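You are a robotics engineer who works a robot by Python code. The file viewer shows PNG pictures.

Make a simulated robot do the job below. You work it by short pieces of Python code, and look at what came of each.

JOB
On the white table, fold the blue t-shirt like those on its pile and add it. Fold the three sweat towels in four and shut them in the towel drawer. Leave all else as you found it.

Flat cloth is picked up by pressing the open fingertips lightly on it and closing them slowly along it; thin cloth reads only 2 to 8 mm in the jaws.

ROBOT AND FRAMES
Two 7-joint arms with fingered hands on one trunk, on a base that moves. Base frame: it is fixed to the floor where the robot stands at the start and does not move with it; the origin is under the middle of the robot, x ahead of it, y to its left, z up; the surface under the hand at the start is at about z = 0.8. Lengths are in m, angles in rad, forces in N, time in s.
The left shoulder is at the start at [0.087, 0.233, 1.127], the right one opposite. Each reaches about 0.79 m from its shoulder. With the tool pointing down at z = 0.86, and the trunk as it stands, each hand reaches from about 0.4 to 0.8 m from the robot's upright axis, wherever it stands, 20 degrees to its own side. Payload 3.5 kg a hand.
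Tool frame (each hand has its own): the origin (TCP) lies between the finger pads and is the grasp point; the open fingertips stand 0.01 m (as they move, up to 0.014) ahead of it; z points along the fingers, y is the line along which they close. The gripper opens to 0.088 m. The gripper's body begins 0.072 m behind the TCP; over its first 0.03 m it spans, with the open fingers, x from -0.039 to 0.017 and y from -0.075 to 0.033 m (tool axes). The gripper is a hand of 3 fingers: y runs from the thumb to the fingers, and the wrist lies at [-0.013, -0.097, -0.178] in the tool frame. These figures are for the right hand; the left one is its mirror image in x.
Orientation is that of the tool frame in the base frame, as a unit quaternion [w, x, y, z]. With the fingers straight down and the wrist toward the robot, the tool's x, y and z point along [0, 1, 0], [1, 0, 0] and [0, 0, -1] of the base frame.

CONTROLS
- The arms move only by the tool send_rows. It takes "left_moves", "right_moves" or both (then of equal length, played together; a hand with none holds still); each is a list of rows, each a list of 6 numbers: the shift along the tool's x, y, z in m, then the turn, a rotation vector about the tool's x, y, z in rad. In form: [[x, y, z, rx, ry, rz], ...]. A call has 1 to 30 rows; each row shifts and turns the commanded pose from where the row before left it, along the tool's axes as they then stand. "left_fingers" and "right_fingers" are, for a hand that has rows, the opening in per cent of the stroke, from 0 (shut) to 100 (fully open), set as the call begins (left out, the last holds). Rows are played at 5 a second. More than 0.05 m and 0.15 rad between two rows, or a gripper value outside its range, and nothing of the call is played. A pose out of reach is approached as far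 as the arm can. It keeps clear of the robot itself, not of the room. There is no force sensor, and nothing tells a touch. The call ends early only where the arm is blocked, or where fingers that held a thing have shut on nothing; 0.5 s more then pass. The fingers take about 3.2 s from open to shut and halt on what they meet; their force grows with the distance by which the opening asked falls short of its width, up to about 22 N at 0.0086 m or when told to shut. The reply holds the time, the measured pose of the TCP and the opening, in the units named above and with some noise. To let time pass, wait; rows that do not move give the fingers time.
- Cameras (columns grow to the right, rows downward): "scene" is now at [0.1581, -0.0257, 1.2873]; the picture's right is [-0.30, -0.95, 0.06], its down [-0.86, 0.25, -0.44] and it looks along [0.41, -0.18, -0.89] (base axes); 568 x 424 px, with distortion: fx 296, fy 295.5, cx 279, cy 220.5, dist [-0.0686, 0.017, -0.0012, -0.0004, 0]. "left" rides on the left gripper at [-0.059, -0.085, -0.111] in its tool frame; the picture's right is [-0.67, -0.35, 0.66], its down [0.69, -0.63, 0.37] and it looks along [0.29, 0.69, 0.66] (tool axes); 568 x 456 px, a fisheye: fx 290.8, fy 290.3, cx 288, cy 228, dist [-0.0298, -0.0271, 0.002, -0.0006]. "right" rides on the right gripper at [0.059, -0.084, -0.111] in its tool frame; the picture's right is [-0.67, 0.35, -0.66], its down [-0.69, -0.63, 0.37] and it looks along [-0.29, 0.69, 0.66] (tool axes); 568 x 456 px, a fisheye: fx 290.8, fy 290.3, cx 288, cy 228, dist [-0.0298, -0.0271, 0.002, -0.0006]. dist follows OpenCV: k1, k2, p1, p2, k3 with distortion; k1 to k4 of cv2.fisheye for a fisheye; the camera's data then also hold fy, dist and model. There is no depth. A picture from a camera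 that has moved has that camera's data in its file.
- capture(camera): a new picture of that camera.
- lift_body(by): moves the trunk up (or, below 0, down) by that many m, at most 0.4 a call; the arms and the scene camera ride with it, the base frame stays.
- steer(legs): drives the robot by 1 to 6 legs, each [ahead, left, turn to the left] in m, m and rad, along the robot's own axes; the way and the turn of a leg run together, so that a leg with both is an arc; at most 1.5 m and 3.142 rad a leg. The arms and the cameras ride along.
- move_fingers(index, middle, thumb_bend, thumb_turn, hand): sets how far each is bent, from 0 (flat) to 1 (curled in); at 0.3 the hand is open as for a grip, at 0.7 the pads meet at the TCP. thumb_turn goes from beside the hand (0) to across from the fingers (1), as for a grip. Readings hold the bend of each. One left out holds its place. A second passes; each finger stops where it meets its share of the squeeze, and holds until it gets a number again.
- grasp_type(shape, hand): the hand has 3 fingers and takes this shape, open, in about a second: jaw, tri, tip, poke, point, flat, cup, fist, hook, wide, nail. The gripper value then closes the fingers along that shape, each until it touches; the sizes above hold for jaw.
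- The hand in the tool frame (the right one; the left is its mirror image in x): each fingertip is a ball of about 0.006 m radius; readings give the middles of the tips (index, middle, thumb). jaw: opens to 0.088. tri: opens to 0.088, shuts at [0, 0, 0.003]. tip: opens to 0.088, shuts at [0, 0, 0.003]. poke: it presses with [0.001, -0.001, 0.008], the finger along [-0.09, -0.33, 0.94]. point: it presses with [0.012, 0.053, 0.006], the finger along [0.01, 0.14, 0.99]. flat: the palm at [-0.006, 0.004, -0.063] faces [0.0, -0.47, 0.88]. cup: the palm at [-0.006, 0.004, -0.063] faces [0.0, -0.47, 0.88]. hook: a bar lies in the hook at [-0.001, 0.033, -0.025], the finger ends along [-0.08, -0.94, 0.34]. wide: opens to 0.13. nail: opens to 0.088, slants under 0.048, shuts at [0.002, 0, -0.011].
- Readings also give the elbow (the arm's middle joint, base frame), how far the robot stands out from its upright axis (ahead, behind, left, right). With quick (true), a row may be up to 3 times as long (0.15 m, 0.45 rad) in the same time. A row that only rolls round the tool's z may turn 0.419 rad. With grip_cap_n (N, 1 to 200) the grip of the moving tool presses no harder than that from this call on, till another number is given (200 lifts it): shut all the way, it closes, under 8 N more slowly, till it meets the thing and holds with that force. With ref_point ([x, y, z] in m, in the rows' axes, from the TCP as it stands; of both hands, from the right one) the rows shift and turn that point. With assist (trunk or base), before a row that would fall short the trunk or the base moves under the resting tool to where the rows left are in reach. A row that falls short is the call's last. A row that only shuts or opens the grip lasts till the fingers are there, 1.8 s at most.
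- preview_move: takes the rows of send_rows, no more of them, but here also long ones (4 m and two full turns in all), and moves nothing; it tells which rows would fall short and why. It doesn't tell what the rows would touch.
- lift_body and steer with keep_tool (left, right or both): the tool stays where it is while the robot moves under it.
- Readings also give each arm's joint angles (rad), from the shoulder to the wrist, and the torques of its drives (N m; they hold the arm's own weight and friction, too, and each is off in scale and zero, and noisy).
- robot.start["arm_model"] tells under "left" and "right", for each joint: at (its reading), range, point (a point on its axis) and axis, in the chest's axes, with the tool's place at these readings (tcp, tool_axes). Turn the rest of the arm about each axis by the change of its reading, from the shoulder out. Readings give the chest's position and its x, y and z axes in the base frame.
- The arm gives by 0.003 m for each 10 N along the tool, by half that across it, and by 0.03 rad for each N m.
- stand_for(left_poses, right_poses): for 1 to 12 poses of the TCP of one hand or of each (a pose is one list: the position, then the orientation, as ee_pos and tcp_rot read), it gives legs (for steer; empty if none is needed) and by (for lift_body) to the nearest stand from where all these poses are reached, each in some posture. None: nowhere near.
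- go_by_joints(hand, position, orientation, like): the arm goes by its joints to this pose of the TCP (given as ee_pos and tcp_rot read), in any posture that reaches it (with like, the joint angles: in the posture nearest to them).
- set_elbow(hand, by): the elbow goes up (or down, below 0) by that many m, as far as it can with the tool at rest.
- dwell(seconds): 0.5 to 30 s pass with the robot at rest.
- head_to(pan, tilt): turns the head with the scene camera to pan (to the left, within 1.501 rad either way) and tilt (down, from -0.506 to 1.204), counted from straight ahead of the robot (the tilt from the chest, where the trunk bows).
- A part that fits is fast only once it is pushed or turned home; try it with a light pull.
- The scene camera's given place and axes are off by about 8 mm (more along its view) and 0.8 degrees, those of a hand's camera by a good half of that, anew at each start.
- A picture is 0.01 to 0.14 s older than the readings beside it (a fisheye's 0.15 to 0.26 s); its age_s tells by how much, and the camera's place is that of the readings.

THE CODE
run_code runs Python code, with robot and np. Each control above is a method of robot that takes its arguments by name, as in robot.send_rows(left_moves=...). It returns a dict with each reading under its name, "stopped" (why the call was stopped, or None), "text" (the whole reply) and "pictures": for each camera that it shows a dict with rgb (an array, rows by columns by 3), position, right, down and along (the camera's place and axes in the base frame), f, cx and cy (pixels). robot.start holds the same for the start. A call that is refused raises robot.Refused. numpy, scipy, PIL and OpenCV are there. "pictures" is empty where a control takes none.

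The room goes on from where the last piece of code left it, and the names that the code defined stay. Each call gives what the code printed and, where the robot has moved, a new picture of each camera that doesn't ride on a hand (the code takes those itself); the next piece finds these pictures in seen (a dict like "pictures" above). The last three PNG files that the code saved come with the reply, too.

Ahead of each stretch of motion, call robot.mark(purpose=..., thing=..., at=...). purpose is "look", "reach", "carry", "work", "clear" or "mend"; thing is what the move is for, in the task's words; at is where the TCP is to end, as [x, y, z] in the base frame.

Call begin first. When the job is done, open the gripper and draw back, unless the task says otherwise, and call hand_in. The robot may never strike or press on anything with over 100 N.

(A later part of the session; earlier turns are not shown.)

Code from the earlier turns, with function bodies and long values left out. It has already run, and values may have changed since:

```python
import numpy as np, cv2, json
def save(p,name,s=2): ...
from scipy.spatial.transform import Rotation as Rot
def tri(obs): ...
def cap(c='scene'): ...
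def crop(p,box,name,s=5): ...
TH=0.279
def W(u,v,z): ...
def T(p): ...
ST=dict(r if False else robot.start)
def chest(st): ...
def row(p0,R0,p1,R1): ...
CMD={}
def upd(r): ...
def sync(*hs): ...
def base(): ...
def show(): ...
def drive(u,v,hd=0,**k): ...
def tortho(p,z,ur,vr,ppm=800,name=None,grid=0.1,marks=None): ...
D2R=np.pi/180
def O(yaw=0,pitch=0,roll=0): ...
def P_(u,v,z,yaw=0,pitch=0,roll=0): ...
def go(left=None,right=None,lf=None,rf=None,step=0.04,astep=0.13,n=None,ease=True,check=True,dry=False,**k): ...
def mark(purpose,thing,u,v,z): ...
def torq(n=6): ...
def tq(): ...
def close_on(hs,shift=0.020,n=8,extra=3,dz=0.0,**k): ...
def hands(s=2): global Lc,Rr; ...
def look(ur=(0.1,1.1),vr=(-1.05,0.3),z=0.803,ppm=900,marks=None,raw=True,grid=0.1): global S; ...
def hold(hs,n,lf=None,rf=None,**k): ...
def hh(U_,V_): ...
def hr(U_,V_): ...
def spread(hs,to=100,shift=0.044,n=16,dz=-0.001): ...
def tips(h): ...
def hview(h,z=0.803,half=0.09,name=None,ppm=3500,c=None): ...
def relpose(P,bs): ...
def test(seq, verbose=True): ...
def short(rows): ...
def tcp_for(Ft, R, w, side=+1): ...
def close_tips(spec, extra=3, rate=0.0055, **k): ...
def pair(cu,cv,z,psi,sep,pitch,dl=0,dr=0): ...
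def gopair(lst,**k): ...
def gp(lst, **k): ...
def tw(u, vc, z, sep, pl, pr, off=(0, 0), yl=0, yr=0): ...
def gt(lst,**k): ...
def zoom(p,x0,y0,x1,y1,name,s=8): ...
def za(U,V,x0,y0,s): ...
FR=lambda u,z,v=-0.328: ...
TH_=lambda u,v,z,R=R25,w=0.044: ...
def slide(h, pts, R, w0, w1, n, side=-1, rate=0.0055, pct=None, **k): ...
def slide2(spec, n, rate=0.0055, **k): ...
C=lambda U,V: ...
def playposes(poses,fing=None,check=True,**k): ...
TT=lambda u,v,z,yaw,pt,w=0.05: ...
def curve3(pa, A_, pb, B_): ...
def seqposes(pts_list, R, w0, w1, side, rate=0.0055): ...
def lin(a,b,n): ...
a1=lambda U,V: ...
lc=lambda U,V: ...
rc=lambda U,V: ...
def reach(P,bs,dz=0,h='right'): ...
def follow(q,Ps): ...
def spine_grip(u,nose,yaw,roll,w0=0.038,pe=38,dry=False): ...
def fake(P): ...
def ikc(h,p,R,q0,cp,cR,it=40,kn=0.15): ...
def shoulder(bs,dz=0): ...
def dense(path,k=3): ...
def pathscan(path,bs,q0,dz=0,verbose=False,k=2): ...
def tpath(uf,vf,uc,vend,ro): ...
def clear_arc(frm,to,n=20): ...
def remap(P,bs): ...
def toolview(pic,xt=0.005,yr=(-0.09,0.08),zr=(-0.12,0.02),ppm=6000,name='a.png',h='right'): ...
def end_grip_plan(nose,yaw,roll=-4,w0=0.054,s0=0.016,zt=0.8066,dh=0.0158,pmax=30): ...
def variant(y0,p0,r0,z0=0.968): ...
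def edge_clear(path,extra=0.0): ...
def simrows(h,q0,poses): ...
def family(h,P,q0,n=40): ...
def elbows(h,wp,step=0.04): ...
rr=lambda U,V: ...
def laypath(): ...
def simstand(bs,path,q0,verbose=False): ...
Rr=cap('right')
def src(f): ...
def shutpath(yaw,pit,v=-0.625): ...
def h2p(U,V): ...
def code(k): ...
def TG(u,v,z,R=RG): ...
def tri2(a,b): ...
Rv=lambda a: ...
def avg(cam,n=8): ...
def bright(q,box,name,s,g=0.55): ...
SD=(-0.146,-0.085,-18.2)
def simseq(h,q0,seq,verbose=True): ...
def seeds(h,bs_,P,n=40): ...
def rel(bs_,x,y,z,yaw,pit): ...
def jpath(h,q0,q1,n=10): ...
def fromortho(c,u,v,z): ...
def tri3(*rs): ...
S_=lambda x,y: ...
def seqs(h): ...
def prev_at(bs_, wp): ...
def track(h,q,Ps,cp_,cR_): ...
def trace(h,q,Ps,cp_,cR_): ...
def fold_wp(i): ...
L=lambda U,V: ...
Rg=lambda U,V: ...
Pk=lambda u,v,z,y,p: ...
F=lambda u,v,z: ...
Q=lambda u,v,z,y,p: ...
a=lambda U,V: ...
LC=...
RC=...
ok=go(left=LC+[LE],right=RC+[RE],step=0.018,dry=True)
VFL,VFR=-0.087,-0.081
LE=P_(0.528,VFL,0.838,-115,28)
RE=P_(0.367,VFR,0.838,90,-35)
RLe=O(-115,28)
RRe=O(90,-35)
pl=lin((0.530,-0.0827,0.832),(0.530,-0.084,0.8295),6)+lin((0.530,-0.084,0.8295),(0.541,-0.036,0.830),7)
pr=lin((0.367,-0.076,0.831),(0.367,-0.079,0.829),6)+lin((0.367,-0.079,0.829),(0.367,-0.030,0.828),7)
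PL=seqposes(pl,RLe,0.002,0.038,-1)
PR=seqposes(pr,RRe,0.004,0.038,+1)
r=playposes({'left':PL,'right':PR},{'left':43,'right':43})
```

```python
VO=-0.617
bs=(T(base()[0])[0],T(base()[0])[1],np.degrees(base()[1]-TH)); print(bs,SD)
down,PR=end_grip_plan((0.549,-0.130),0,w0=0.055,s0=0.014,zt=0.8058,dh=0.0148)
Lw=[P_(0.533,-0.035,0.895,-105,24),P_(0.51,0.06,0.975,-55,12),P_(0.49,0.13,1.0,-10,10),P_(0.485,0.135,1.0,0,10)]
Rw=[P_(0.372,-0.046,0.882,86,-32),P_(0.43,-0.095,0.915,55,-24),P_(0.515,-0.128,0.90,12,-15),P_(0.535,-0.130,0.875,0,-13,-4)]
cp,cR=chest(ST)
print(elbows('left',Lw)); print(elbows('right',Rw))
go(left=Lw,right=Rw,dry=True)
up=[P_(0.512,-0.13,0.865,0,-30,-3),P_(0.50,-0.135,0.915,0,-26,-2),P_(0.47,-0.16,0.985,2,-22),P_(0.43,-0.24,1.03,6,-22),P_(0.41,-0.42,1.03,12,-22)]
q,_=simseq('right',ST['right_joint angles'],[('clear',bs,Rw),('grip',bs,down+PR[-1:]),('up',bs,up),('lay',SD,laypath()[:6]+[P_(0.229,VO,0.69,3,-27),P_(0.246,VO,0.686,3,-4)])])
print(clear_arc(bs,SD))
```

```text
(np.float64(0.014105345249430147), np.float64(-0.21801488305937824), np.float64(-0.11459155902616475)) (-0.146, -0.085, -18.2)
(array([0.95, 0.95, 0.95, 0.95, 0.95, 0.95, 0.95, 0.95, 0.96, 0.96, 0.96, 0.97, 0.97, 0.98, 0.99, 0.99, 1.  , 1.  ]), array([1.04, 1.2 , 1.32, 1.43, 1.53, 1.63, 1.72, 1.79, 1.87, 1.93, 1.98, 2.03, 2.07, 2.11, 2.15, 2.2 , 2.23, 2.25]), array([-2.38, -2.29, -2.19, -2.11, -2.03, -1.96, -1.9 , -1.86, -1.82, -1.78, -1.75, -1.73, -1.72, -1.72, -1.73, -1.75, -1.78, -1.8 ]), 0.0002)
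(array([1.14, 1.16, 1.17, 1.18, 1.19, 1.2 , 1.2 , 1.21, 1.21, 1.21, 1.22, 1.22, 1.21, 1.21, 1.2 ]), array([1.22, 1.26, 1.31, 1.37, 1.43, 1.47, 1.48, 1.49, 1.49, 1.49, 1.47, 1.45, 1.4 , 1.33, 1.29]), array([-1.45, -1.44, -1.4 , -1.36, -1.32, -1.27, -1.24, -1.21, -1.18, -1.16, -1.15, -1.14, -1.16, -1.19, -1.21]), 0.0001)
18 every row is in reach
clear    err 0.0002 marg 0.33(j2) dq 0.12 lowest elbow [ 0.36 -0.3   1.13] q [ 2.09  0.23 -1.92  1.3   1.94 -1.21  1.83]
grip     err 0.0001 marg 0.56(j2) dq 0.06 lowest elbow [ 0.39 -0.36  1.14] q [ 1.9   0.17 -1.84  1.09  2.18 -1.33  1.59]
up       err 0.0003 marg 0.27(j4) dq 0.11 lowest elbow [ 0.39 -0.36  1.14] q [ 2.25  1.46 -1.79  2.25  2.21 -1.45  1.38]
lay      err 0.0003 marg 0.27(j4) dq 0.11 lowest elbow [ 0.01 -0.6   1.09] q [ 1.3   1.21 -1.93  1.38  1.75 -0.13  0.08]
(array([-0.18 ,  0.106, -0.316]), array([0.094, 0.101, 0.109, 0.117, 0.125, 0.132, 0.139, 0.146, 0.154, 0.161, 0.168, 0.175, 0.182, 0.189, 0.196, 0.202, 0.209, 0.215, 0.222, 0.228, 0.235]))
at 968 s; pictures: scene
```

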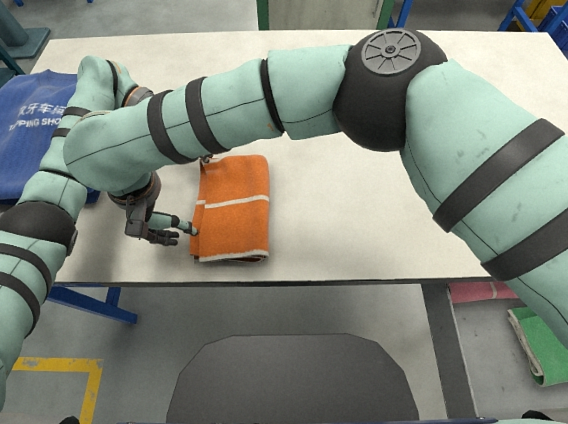

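```python
mark('reach','orange sweat towel',0.535,-0.130,0.875)
r=go(left=Lw,right=Rw,rf=0.056/0.088*100,step=0.03); print(r['stopped'])
show(); hands(); look(ur=(0.28,0.62),vr=(-0.32,0.02),ppm=2800,z=0.82,raw=False,grid=0.02)
tortho(Rr,0.818,(0.47,0.60),(-0.22,-0.04),5000,'b.png',0.02,None)
```

```text
None
t 972.7 base [ 0.014 -0.218] -0.002 chest [ 0.041 -0.222  1.115] pitch 0.183
  left [0.4819 0.1351 0.9988] cmd [0.485 0.135 1.   ] w 0.0389 z [ 0.18 -0.01 -0.98] y [0.98 0.01 0.18] elb [0.16 0.29 1.  ] q [ 0.36  1.15  0.28  2.26  1.56 -1.83  1.18]
  right [ 0.5353 -0.1294  0.8749] cmd [ 0.535 -0.13   0.875] w 0.0557 z [-0.23 -0.07 -0.97] y [ 0.97  0.   -0.23] elb [ 0.38 -0.37  1.2 ] q [ 2.09  0.23 -1.91  1.3   1.94 -1.21  1.83]
at 973 s; pictures: scene, h.png, o.png, b.png
```

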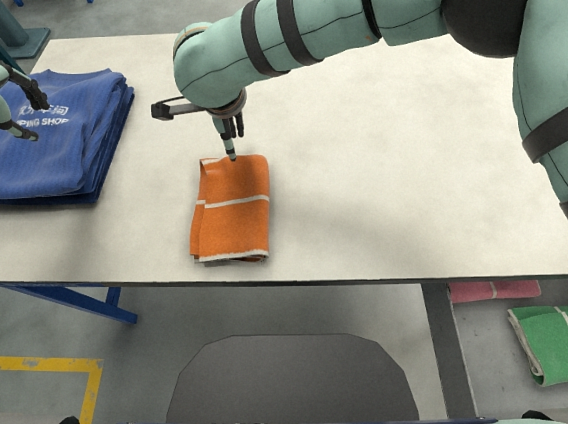

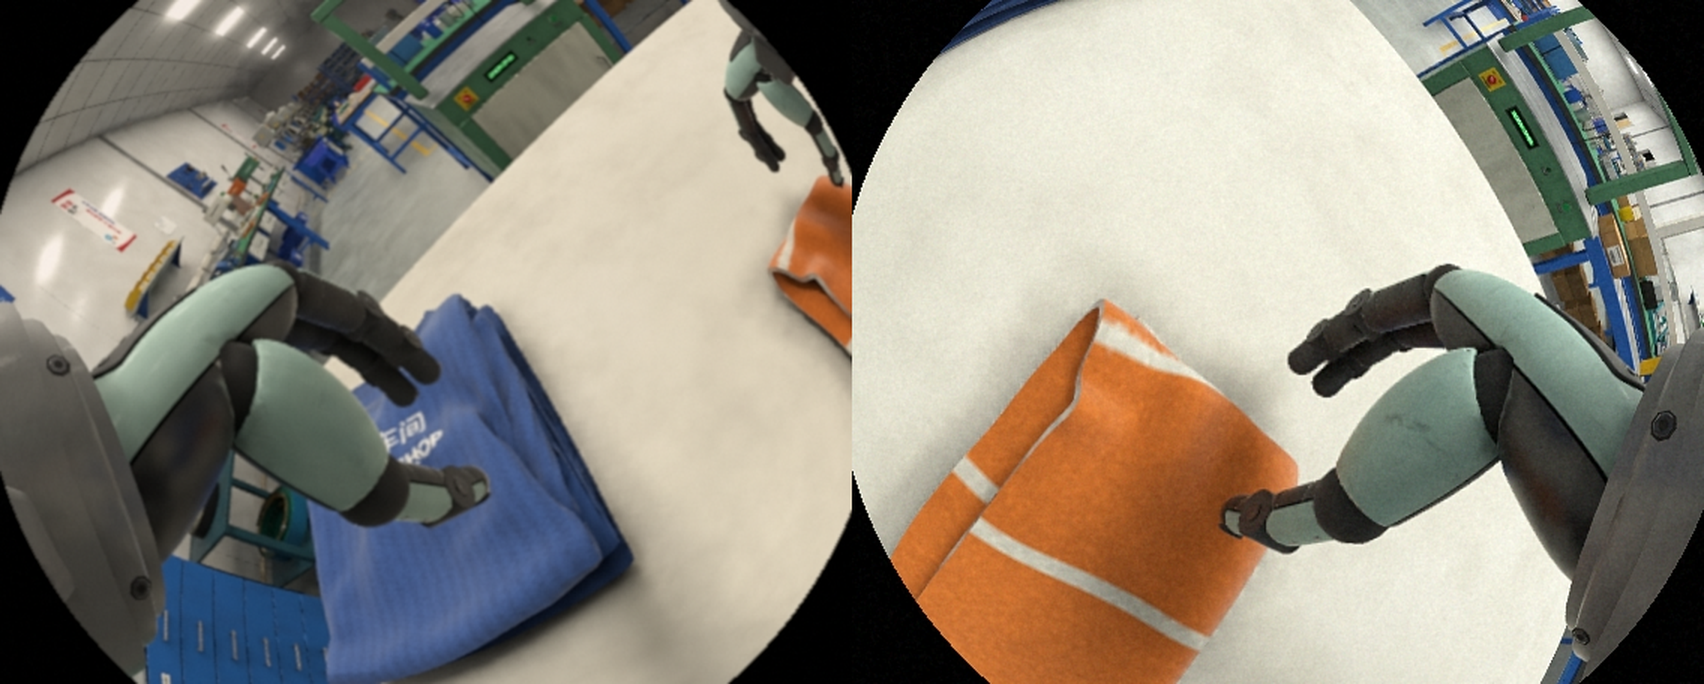

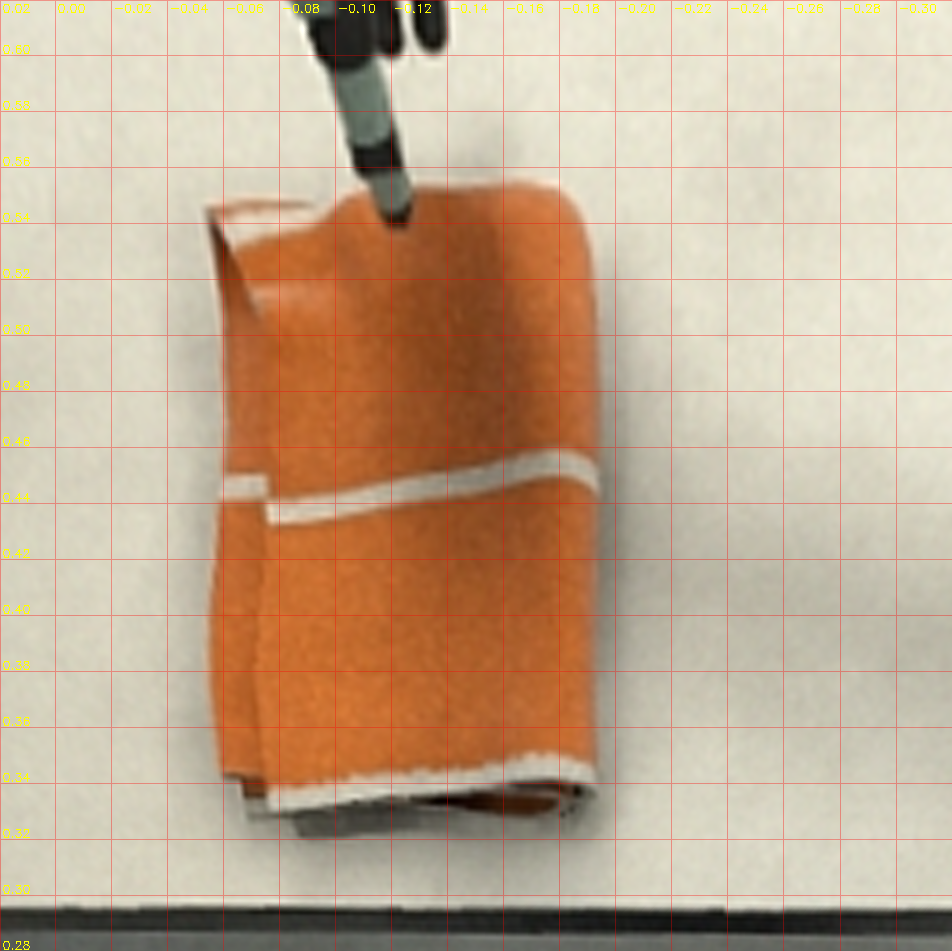

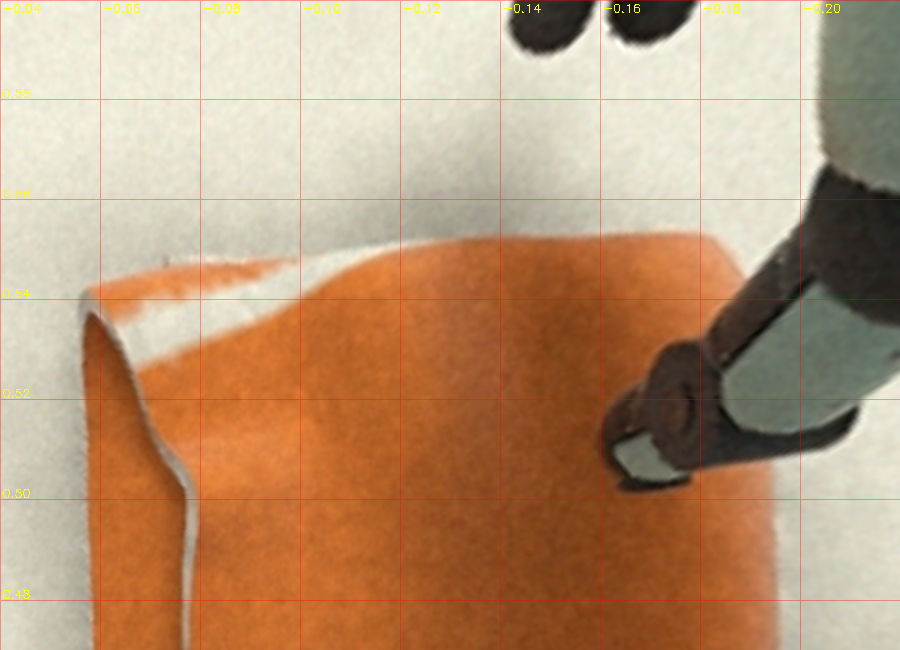

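```python
down,PR=end_grip_plan((0.551,-0.127),0,w0=0.055,s0=0.014,zt=0.8058,dh=0.0148)
def asif(bs_,Ps):
    b,h0=base(); Rz=Rot.from_rotvec([0,0,h0-(TH+bs_[2]*D2R)]).as_matrix(); b1=W(bs_[0],bs_[1],0)
    return [(b+Rz@(P[0]-b1),Rz@P[1]) for P in Ps]
up=[P_(0.512,-0.128,0.865,0,-30,-3),P_(0.50,-0.135,0.915,0,-26,-2),P_(0.47,-0.17,0.985,3,-22),P_(0.44,-0.28,1.03,8,-22),P_(0.42,-0.42,1.03,12,-22)]
LP=laypath()[:6]+[P_(0.20,VO,0.728,0,-37),P_(0.222,VO,0.705,0,-33),P_(0.229,VO,0.69,0,-27),P_(0.238,VO,0.686,0,-16),P_(0.246,VO,0.686,0,-4)]
ps=[CMD['right']]+down+PR[-1:]+up+asif(SD,LP)
r_=robot.preview_move(right_moves=[[float(x) for x in row(*a,*b)] for a,b in zip(ps[:-1],ps[1:])]); print(r_['text'])
print([T(P[0]).round(2) for P in asif(SD,LP[:3])])
q,_=simseq('right',ST['right_joint angles'],[('grip',bs,down+PR[-1:]),('up',bs,up)]+[('lay%d'%i,SD,[P]) for i,P in enumerate(LP)])
```

```text
every row is in reach
right fingertips at the last pose, as now bent (base frame): [[0.721, -0.404, 0.68], [0.73, -0.415, 0.681], [0.669, -0.446, 0.687]]
[array([ 0.46, -0.56,  1.  ]), array([ 0.37, -0.67,  0.98]), array([ 0.32, -0.68,  0.94])]
grip     err 0.0001 marg 0.55(j2) dq 0.06 lowest elbow [ 0.39 -0.36  1.14] q [ 1.9   0.15 -1.83  1.06  2.19 -1.34  1.58]
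up       err 0.0001 marg 0.30(j4) dq 0.08 lowest elbow [ 0.39 -0.36  1.14] q [ 2.24  1.45 -1.78  2.21  2.21 -1.45  1.36]
lay0     err 0.0001 marg 0.30(j4) dq 0.10 lowest elbow [-0.11 -0.62  1.24] q [ 2.06  1.61 -1.83  1.89  2.31 -1.54  0.8 ]
lay1     err 0.0000 marg 0.52(j4) dq 0.06 lowest elbow [-0.21 -0.62  1.21] q [ 2.01  1.96 -1.89  1.99  2.31 -1.68  0.56]
lay2     err 0.0000 marg 0.39(j4) dq 0.02 lowest elbow [-0.25 -0.61  1.2 ] q [ 1.95  2.1  -1.96  2.12  2.19 -1.6   0.5 ]
lay3     err 0.0000 marg 0.39(j4) dq 0.05 lowest elbow [-0.25 -0.61  1.2 ] q [ 1.87  1.79 -2.05  1.95  2.11 -1.32  0.47]
lay4     err 0.0001 marg 0.50(j3) dq 0.05 lowest elbow [-0.07 -0.63  1.19] q [ 1.71  1.49 -2.06  1.71  2.08 -1.09  0.4 ]
lay5     err 0.0001 marg 0.50(j3) dq 0.06 lowest elbow [-0.01 -0.61  1.13] q [ 1.54  1.22 -2.02  1.4   2.14 -0.97  0.3 ]
lay6     err 0.0003 marg 0.55(j3) dq 0.02 lowest elbow [ 0.01 -0.6   1.11] q [ 1.49  1.13 -1.98  1.27  2.18 -0.97  0.25]
lay7     err 0.0003 marg 0.58(j3) dq 0.02 lowest elbow [ 0.02 -0.59  1.09] q [ 1.43  1.06 -1.94  1.17  2.17 -0.88  0.19]
lay8     err 0.0003 marg 0.62(j3) dq 0.03 lowest elbow [ 0.01 -0.6   1.09] q [ 1.39  1.08 -1.93  1.2   2.09 -0.72  0.16]
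lay9     err 0.0002 marg 0.63(j3) dq 0.05 lowest elbow [ 0.01 -0.6   1.09] q [ 1.36  1.15 -1.94  1.31  1.9  -0.43  0.17]
lay10    err 0.0003 marg 0.54(j3) dq 0.20 lowest elbow [-0.01 -0.61  1.09] q [ 1.32  1.2  -1.96  1.4   1.38 -0.13  0.51]
at 973 s; pictures: scene
```

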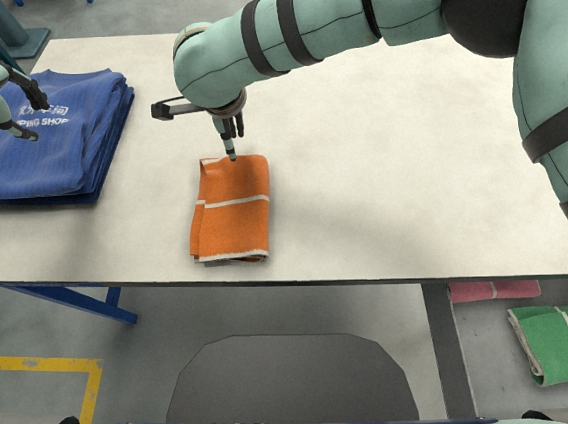

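```python
mark('reach','orange sweat towel',*T(PR[-1][0]))
r=go(right=down,step=0.018); print(r['stopped'])
print(np.round(tips('right'),4))
if tips('right')[0][2]<0.809 and not r['stopped']:
    r=playposes({'right':PR},{'right':0},grip_cap_n=14); print(r['stopped'])
print(ST['right_gripper_width'],ST['right_fingertips'],np.round(tips('right'),4))
Rr=cap('right'); save(Rr,'r.png'); S=cap(); crop(S,(150,120,300,285),'a.png',6)
```

```text
None
[[ 0.5651 -0.1213  0.8069]
 [ 0.5661 -0.1357  0.8089]
 [ 0.5001 -0.1263  0.8223]]
None
0.0 [[0.0047, 0.0, 0.0036], [-0.0108, 0.0016, 0.0041], [-0.0006, -0.0191, 0.0039]] [[ 0.5077 -0.1216  0.8197]
 [ 0.5093 -0.1371  0.8195]
 [ 0.4911 -0.1268  0.8293]]
at 977 s; pictures: scene, r.png, a.png
```

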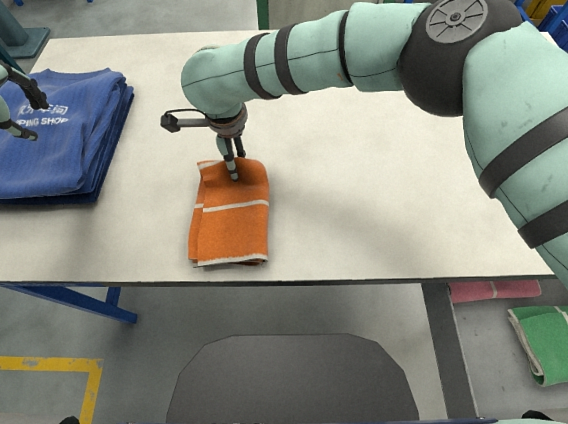

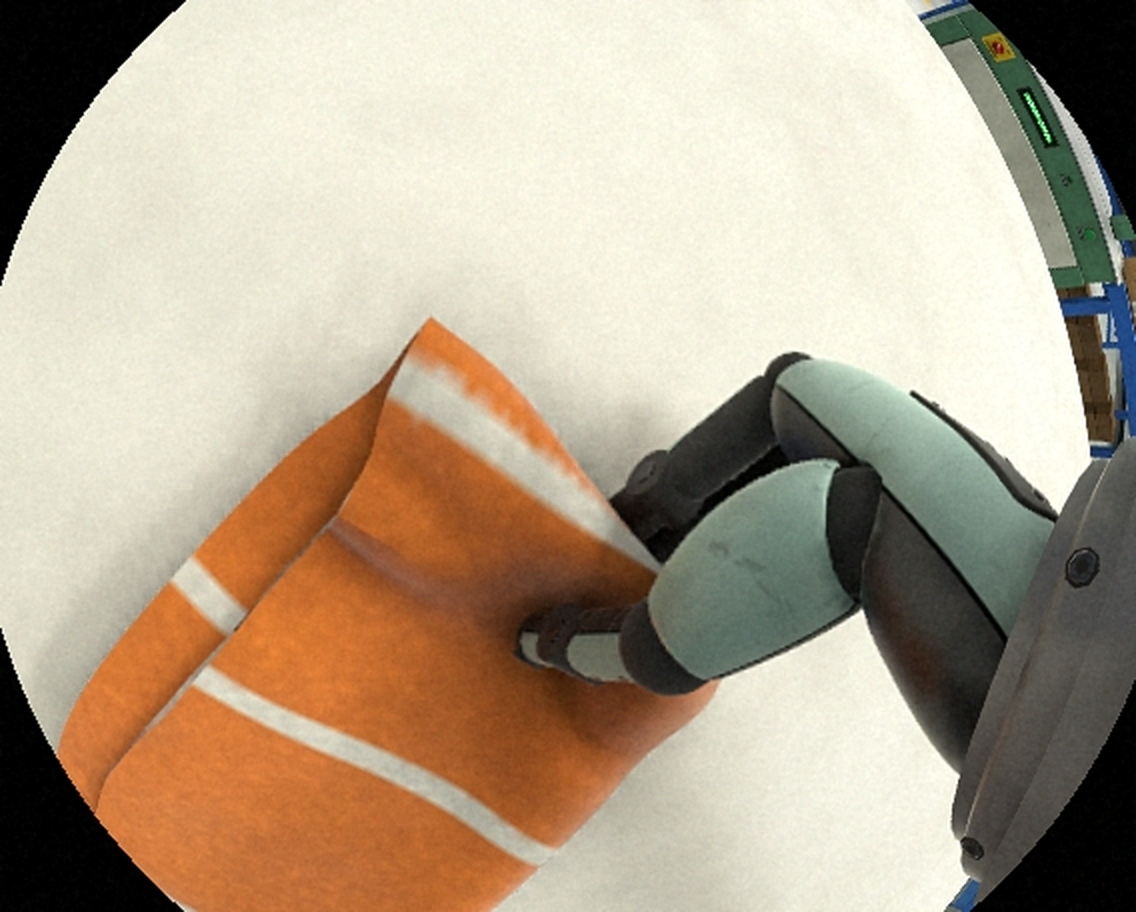

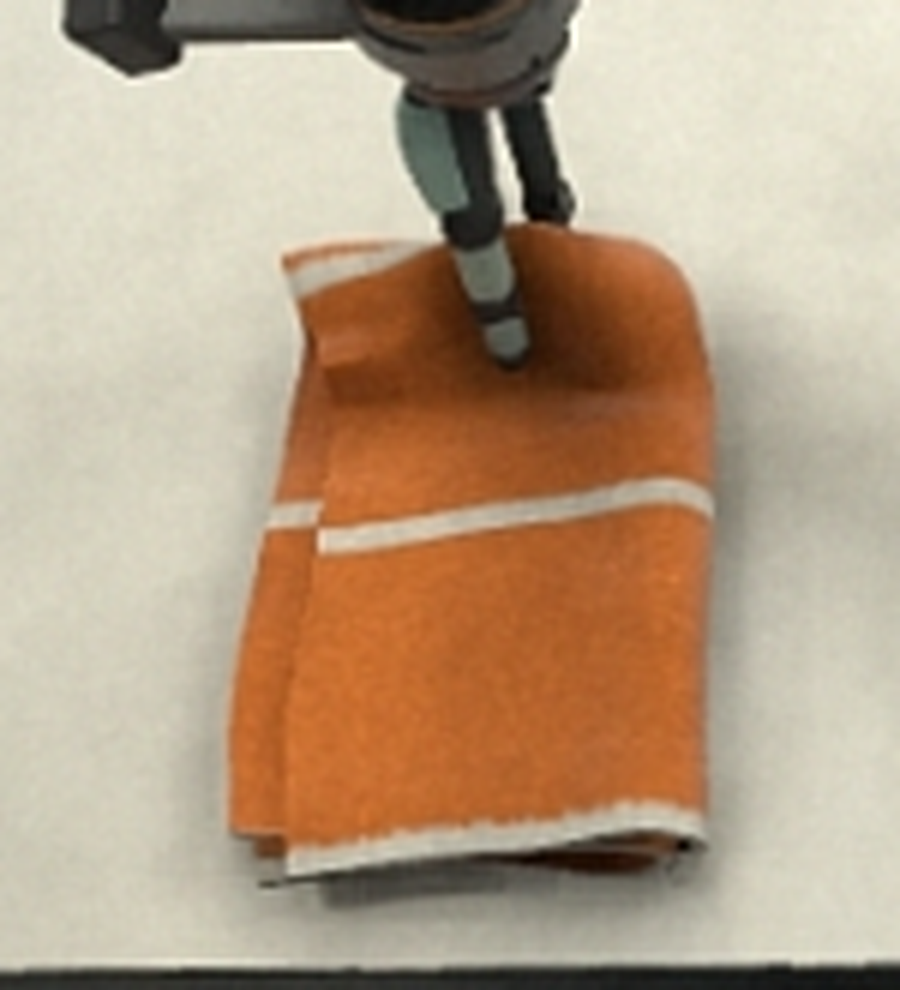

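```python
mark('carry','orange sweat towel',0.229,VO,0.69)
up=[P_(0.503,-0.127,0.865,0,-30,-3),P_(0.492,-0.128,0.915,0,-26,-2),P_(0.468,-0.138,0.98,1,-22),P_(0.445,-0.20,1.025,4,-22),P_(0.425,-0.32,1.03,8,-22),P_(0.42,-0.42,1.03,12,-22)]
r=go(right=up,step=0.024); print(r['stopped'])
print(ST['right_fingertips']); show()
S=cap(); save(S,'s.png'); Lc=cap('left'); save(Lc,'l.png'); Rr=cap('right'); save(Rr,'r.png')
```

```text
None
[[0.0049, 0.0007, 0.0028], [-0.0061, 0.0019, 0.004], [0.0015, -0.0182, 0.0037]]
t 982.3 base [ 0.014 -0.218] -0.002 chest [ 0.04  -0.224  1.116] pitch 0.181
  left [0.4821 0.1345 0.9988] cmd [0.485 0.135 1.   ] w 0.0389 z [ 0.17 -0.   -0.98] y [0.98 0.   0.17] elb [0.16 0.29 1.  ] q [ 0.35  1.14  0.28  2.26  1.55 -1.83  1.17]
  right [ 0.4209 -0.4204  1.0303] cmd [ 0.42 -0.42  1.03] w 0.0 z [-0.37 -0.08 -0.93] y [ 0.91  0.19 -0.38] elb [ 0.25 -0.68  1.27] q [ 2.22  1.44 -1.76  2.21  2.21 -1.46  1.38]
at 983 s; pictures: scene, s.png, l.png, r.png
```

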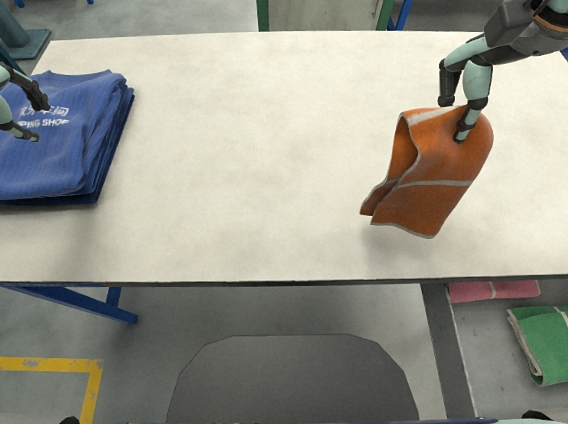

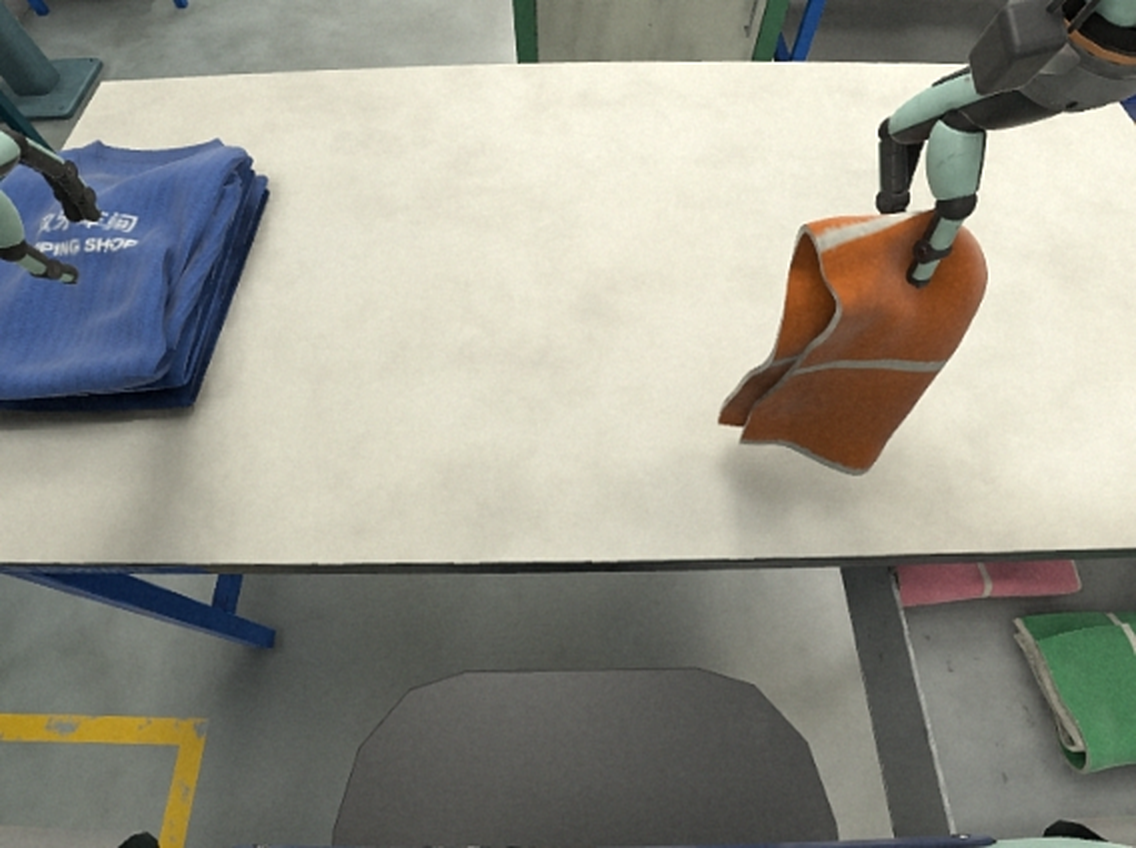

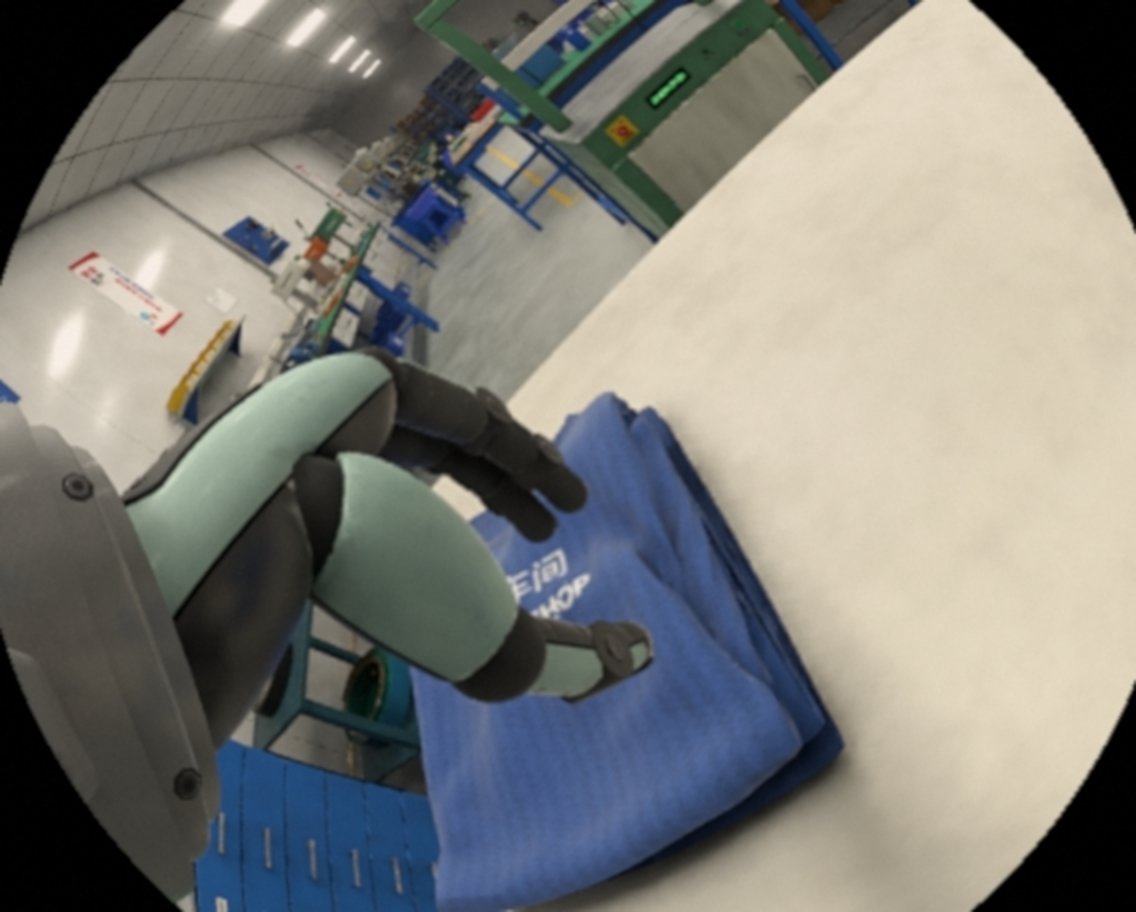

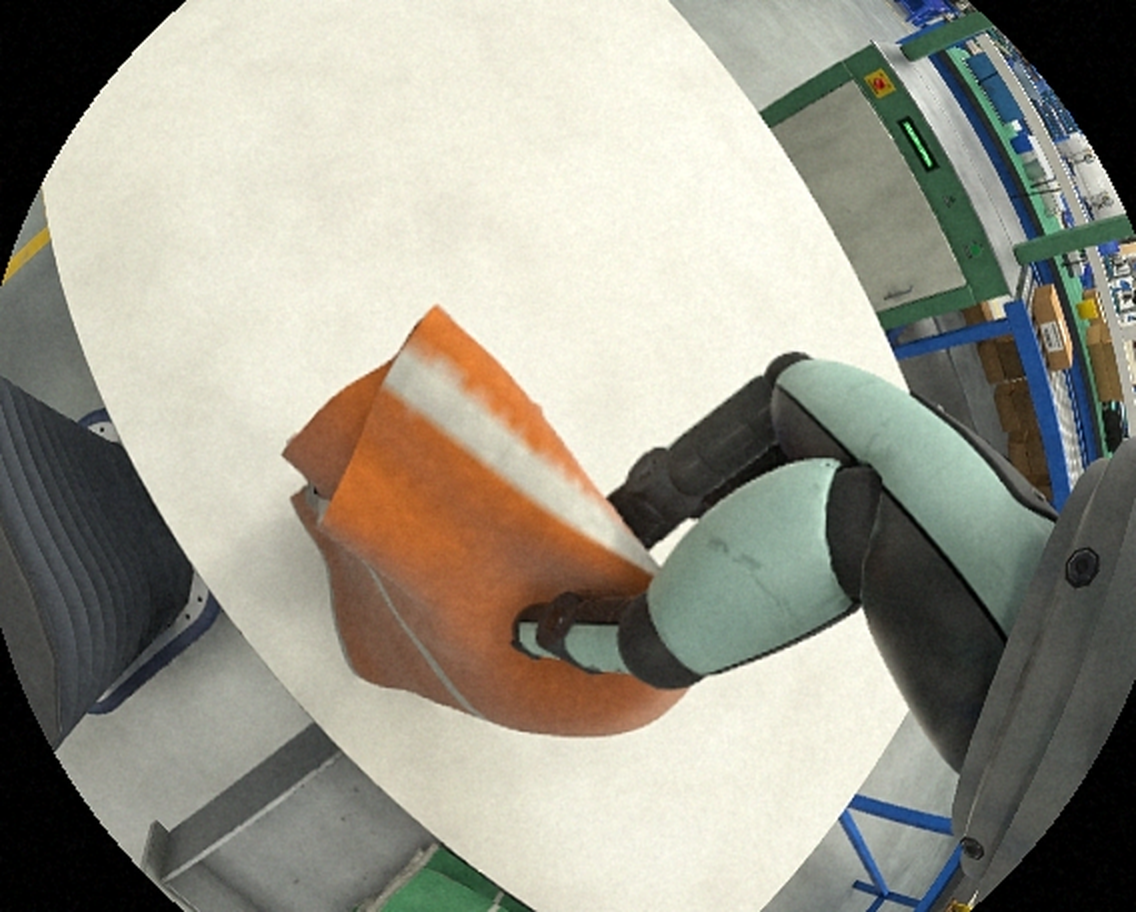

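```python
r=drive(SD[0],SD[1],SD[2]*D2R); print(r['stopped'])
r=upd(robot.head_to(pan=-0.75,tilt=0.85)); sync(); show(); print(ST['right_fingertips'])
cp,cR=chest(ST)
print(elbows('right',LP,0.025)); go(right=LP[:8],step=0.025,dry=True)
S=cap(); save(S,'s.png'); tortho(S,0.655,(-0.02,0.36),(-0.96,-0.46),2000,'o2.png',0.05)
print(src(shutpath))
```

```text
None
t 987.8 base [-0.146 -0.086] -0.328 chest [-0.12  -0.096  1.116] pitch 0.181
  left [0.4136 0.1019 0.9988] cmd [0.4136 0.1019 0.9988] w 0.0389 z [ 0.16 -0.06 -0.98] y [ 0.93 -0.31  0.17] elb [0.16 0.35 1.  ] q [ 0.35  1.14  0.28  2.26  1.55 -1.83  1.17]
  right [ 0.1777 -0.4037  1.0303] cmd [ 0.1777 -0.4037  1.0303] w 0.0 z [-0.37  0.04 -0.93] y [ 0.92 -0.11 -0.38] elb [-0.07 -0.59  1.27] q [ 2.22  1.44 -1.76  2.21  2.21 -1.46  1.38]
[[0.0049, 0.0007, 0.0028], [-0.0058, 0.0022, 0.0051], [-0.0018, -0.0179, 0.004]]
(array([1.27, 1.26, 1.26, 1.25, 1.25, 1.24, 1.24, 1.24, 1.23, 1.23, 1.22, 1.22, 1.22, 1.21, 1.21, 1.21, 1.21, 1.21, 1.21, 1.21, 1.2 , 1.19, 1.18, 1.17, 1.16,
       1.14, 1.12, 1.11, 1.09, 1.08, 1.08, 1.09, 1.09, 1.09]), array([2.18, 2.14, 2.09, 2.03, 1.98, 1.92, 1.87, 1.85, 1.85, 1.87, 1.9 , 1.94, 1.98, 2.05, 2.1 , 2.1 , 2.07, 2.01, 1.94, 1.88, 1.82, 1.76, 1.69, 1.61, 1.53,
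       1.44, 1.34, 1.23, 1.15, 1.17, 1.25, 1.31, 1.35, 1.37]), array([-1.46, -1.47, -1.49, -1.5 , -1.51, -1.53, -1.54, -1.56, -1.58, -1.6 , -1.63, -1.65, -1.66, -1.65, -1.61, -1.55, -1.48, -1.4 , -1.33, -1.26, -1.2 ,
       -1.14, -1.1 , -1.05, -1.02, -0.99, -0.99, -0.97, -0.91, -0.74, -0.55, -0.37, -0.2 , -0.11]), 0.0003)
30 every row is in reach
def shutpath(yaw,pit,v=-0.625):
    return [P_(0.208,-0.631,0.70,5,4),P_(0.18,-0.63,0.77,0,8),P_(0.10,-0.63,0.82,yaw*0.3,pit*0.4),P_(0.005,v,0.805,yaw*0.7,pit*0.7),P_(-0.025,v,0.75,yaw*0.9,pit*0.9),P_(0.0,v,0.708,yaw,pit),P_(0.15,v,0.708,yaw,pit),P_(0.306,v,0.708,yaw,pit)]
at 988 s; pictures: scene, s.png, o2.png
```

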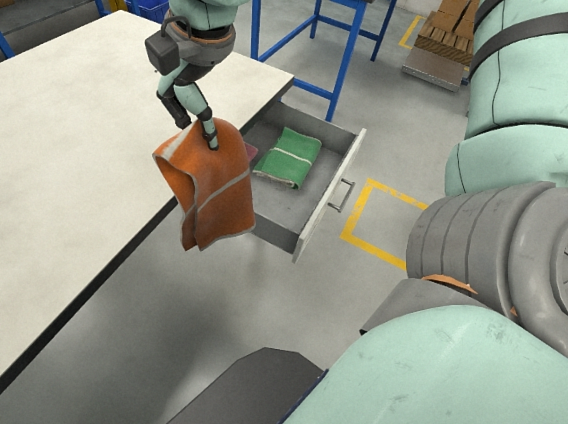

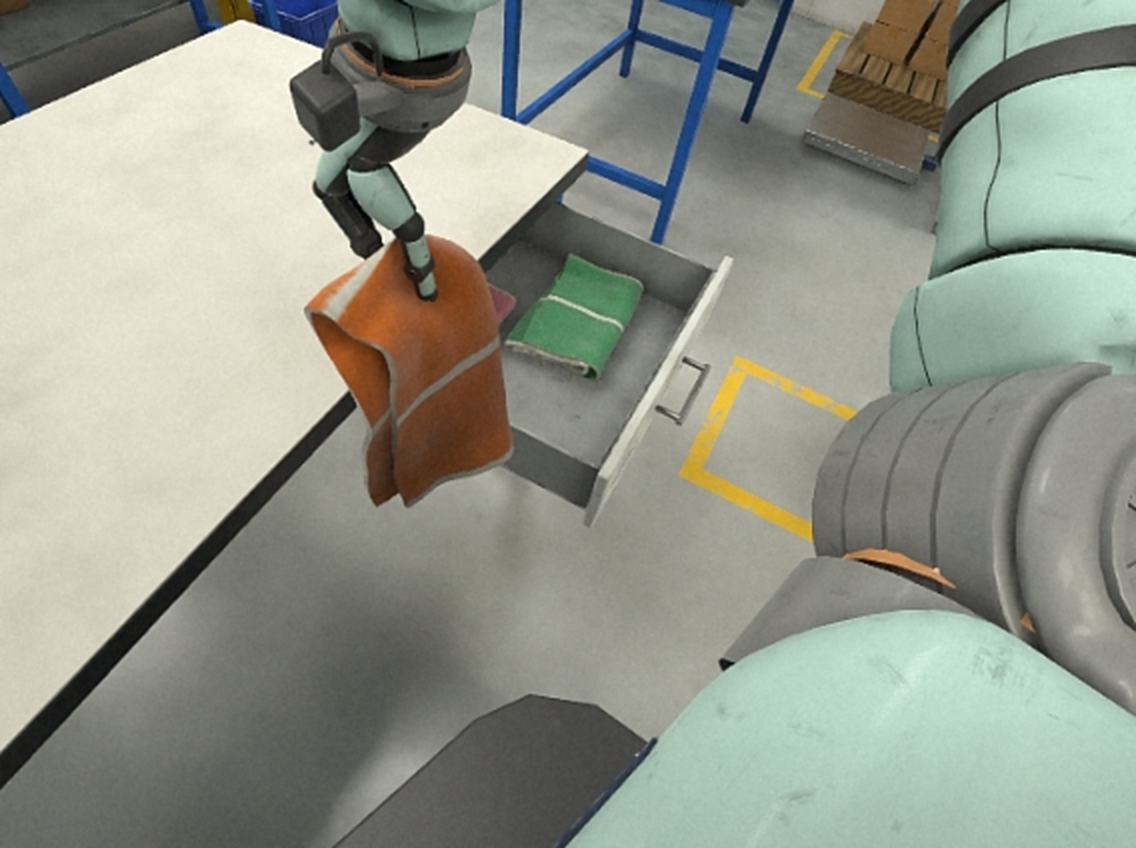

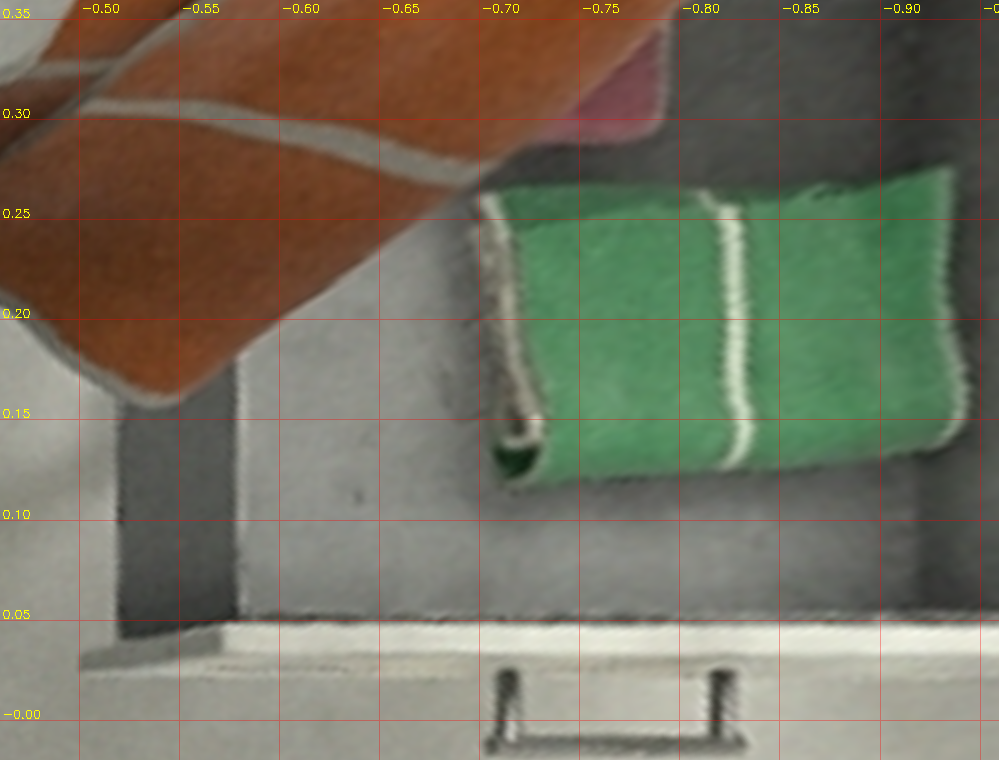

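```python
LP=[P_(0.13,-0.53,1.005,-3,-29),P_(0.035,-0.61,0.965,0,-36),P_(-0.003,VO,0.925,0,-38),P_(0.065,VO,0.88,0,-38)]
rest=[P_(0.125,VO,0.812,0,-38),P_(0.172,VO,0.742,0,-38),P_(0.20,VO,0.712,0,-36),P_(0.222,VO,0.696,0,-32),P_(0.229,VO,0.688,0,-27)]
print(edge_clear(LP+rest)[-16:])
mark('carry','orange sweat towel',0.229,VO,0.688)
r=go(right=LP,step=0.025); print(r['stopped']); show()
S=cap(); crop(S,(230,90,400,270),'c1.png',6); Rr=cap('right'); save(Rr,'r.png')
```

```text
[0.089 0.076 0.064 0.052 0.046 0.039 0.033 0.028 0.024 0.02  0.016 0.013 0.013 0.013 0.013 0.013]
None
t 992.9 base [-0.146 -0.086] -0.328 chest [-0.121 -0.097  1.116] pitch 0.181
  left [0.4132 0.1014 0.9992] cmd [0.4136 0.1019 0.9988] w 0.0389 z [ 0.16 -0.06 -0.98] y [ 0.93 -0.31  0.17] elb [0.16 0.35 1.  ] q [ 0.36  1.14  0.28  2.26  1.55 -1.83  1.17]
  right [ 0.0648 -0.6164  0.8804] cmd [ 0.065 -0.617  0.88 ] w 0.0 z [-0.61  0.   -0.79] y [ 0.79 -0.   -0.61] elb [-0.16 -0.63  1.21] q [ 1.88  1.77 -2.07  1.95  2.09 -1.3   0.47]
at 993 s; pictures: scene, c1.png, r.png
```

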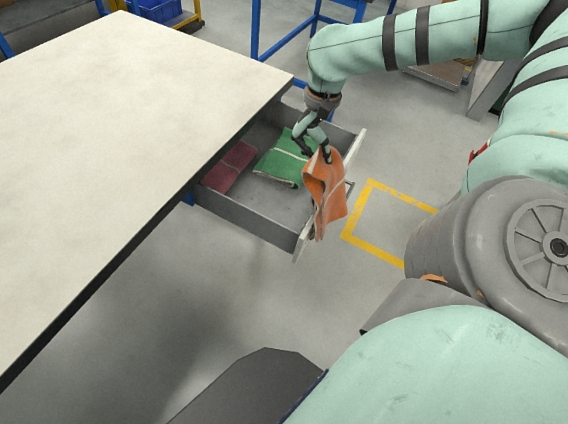

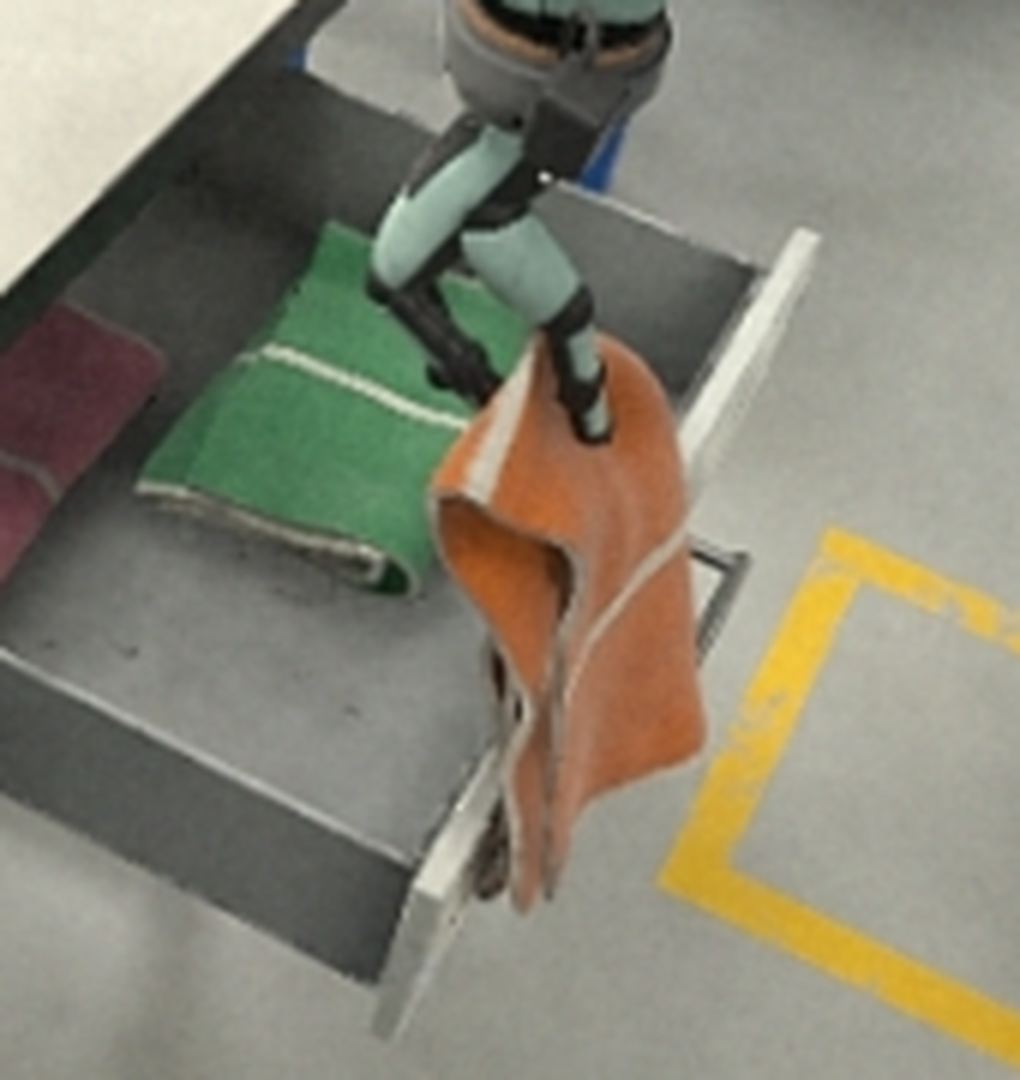

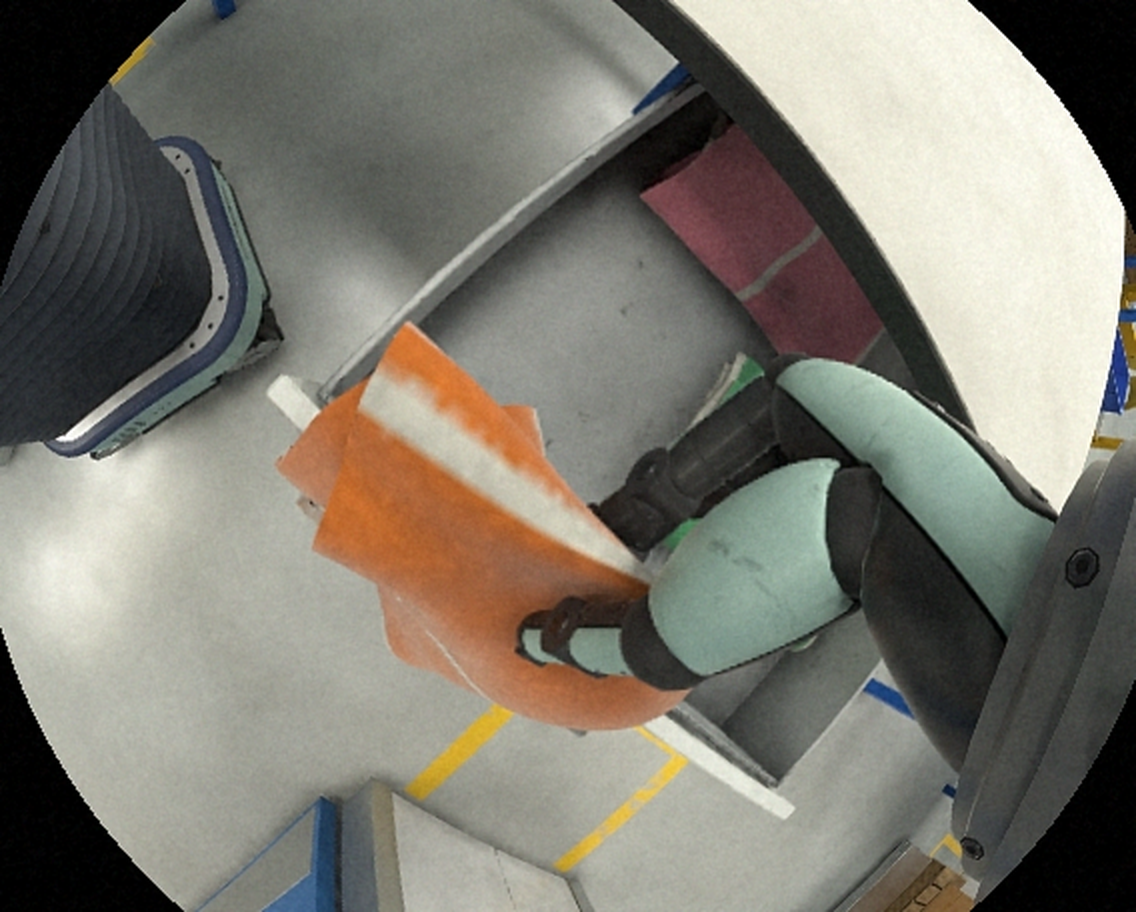

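```python
sa=lambda U,V:(S,*za(U,V,230,90,6))
for nm,a_,b_ in [('inner corner',sa(525,912),(Rr,*h2p(278,462))),('back corner',sa(488,895),(Rr,*h2p(300,502))),('fold corner',sa(705,752),(Rr,*h2p(398,660))),('nose left',sa(432,492),(Rr,*h2p(408,322)))]:
    X=tri([a_,b_]); print(nm,T(X[0]).round(3),np.round(X[1],4))
```

```text
inner corner [-0.001 -0.533  0.735] [0.0022 0.0022]
back corner [ 0.003 -0.549  0.722] [0.0121 0.0121]
fold corner [-0.037 -0.647  0.729] [0.0009 0.0009]
nose left [ 0.076 -0.547  0.906] [0.0008 0.0008]
at 993 s; pictures: none, as the robot has not moved
```

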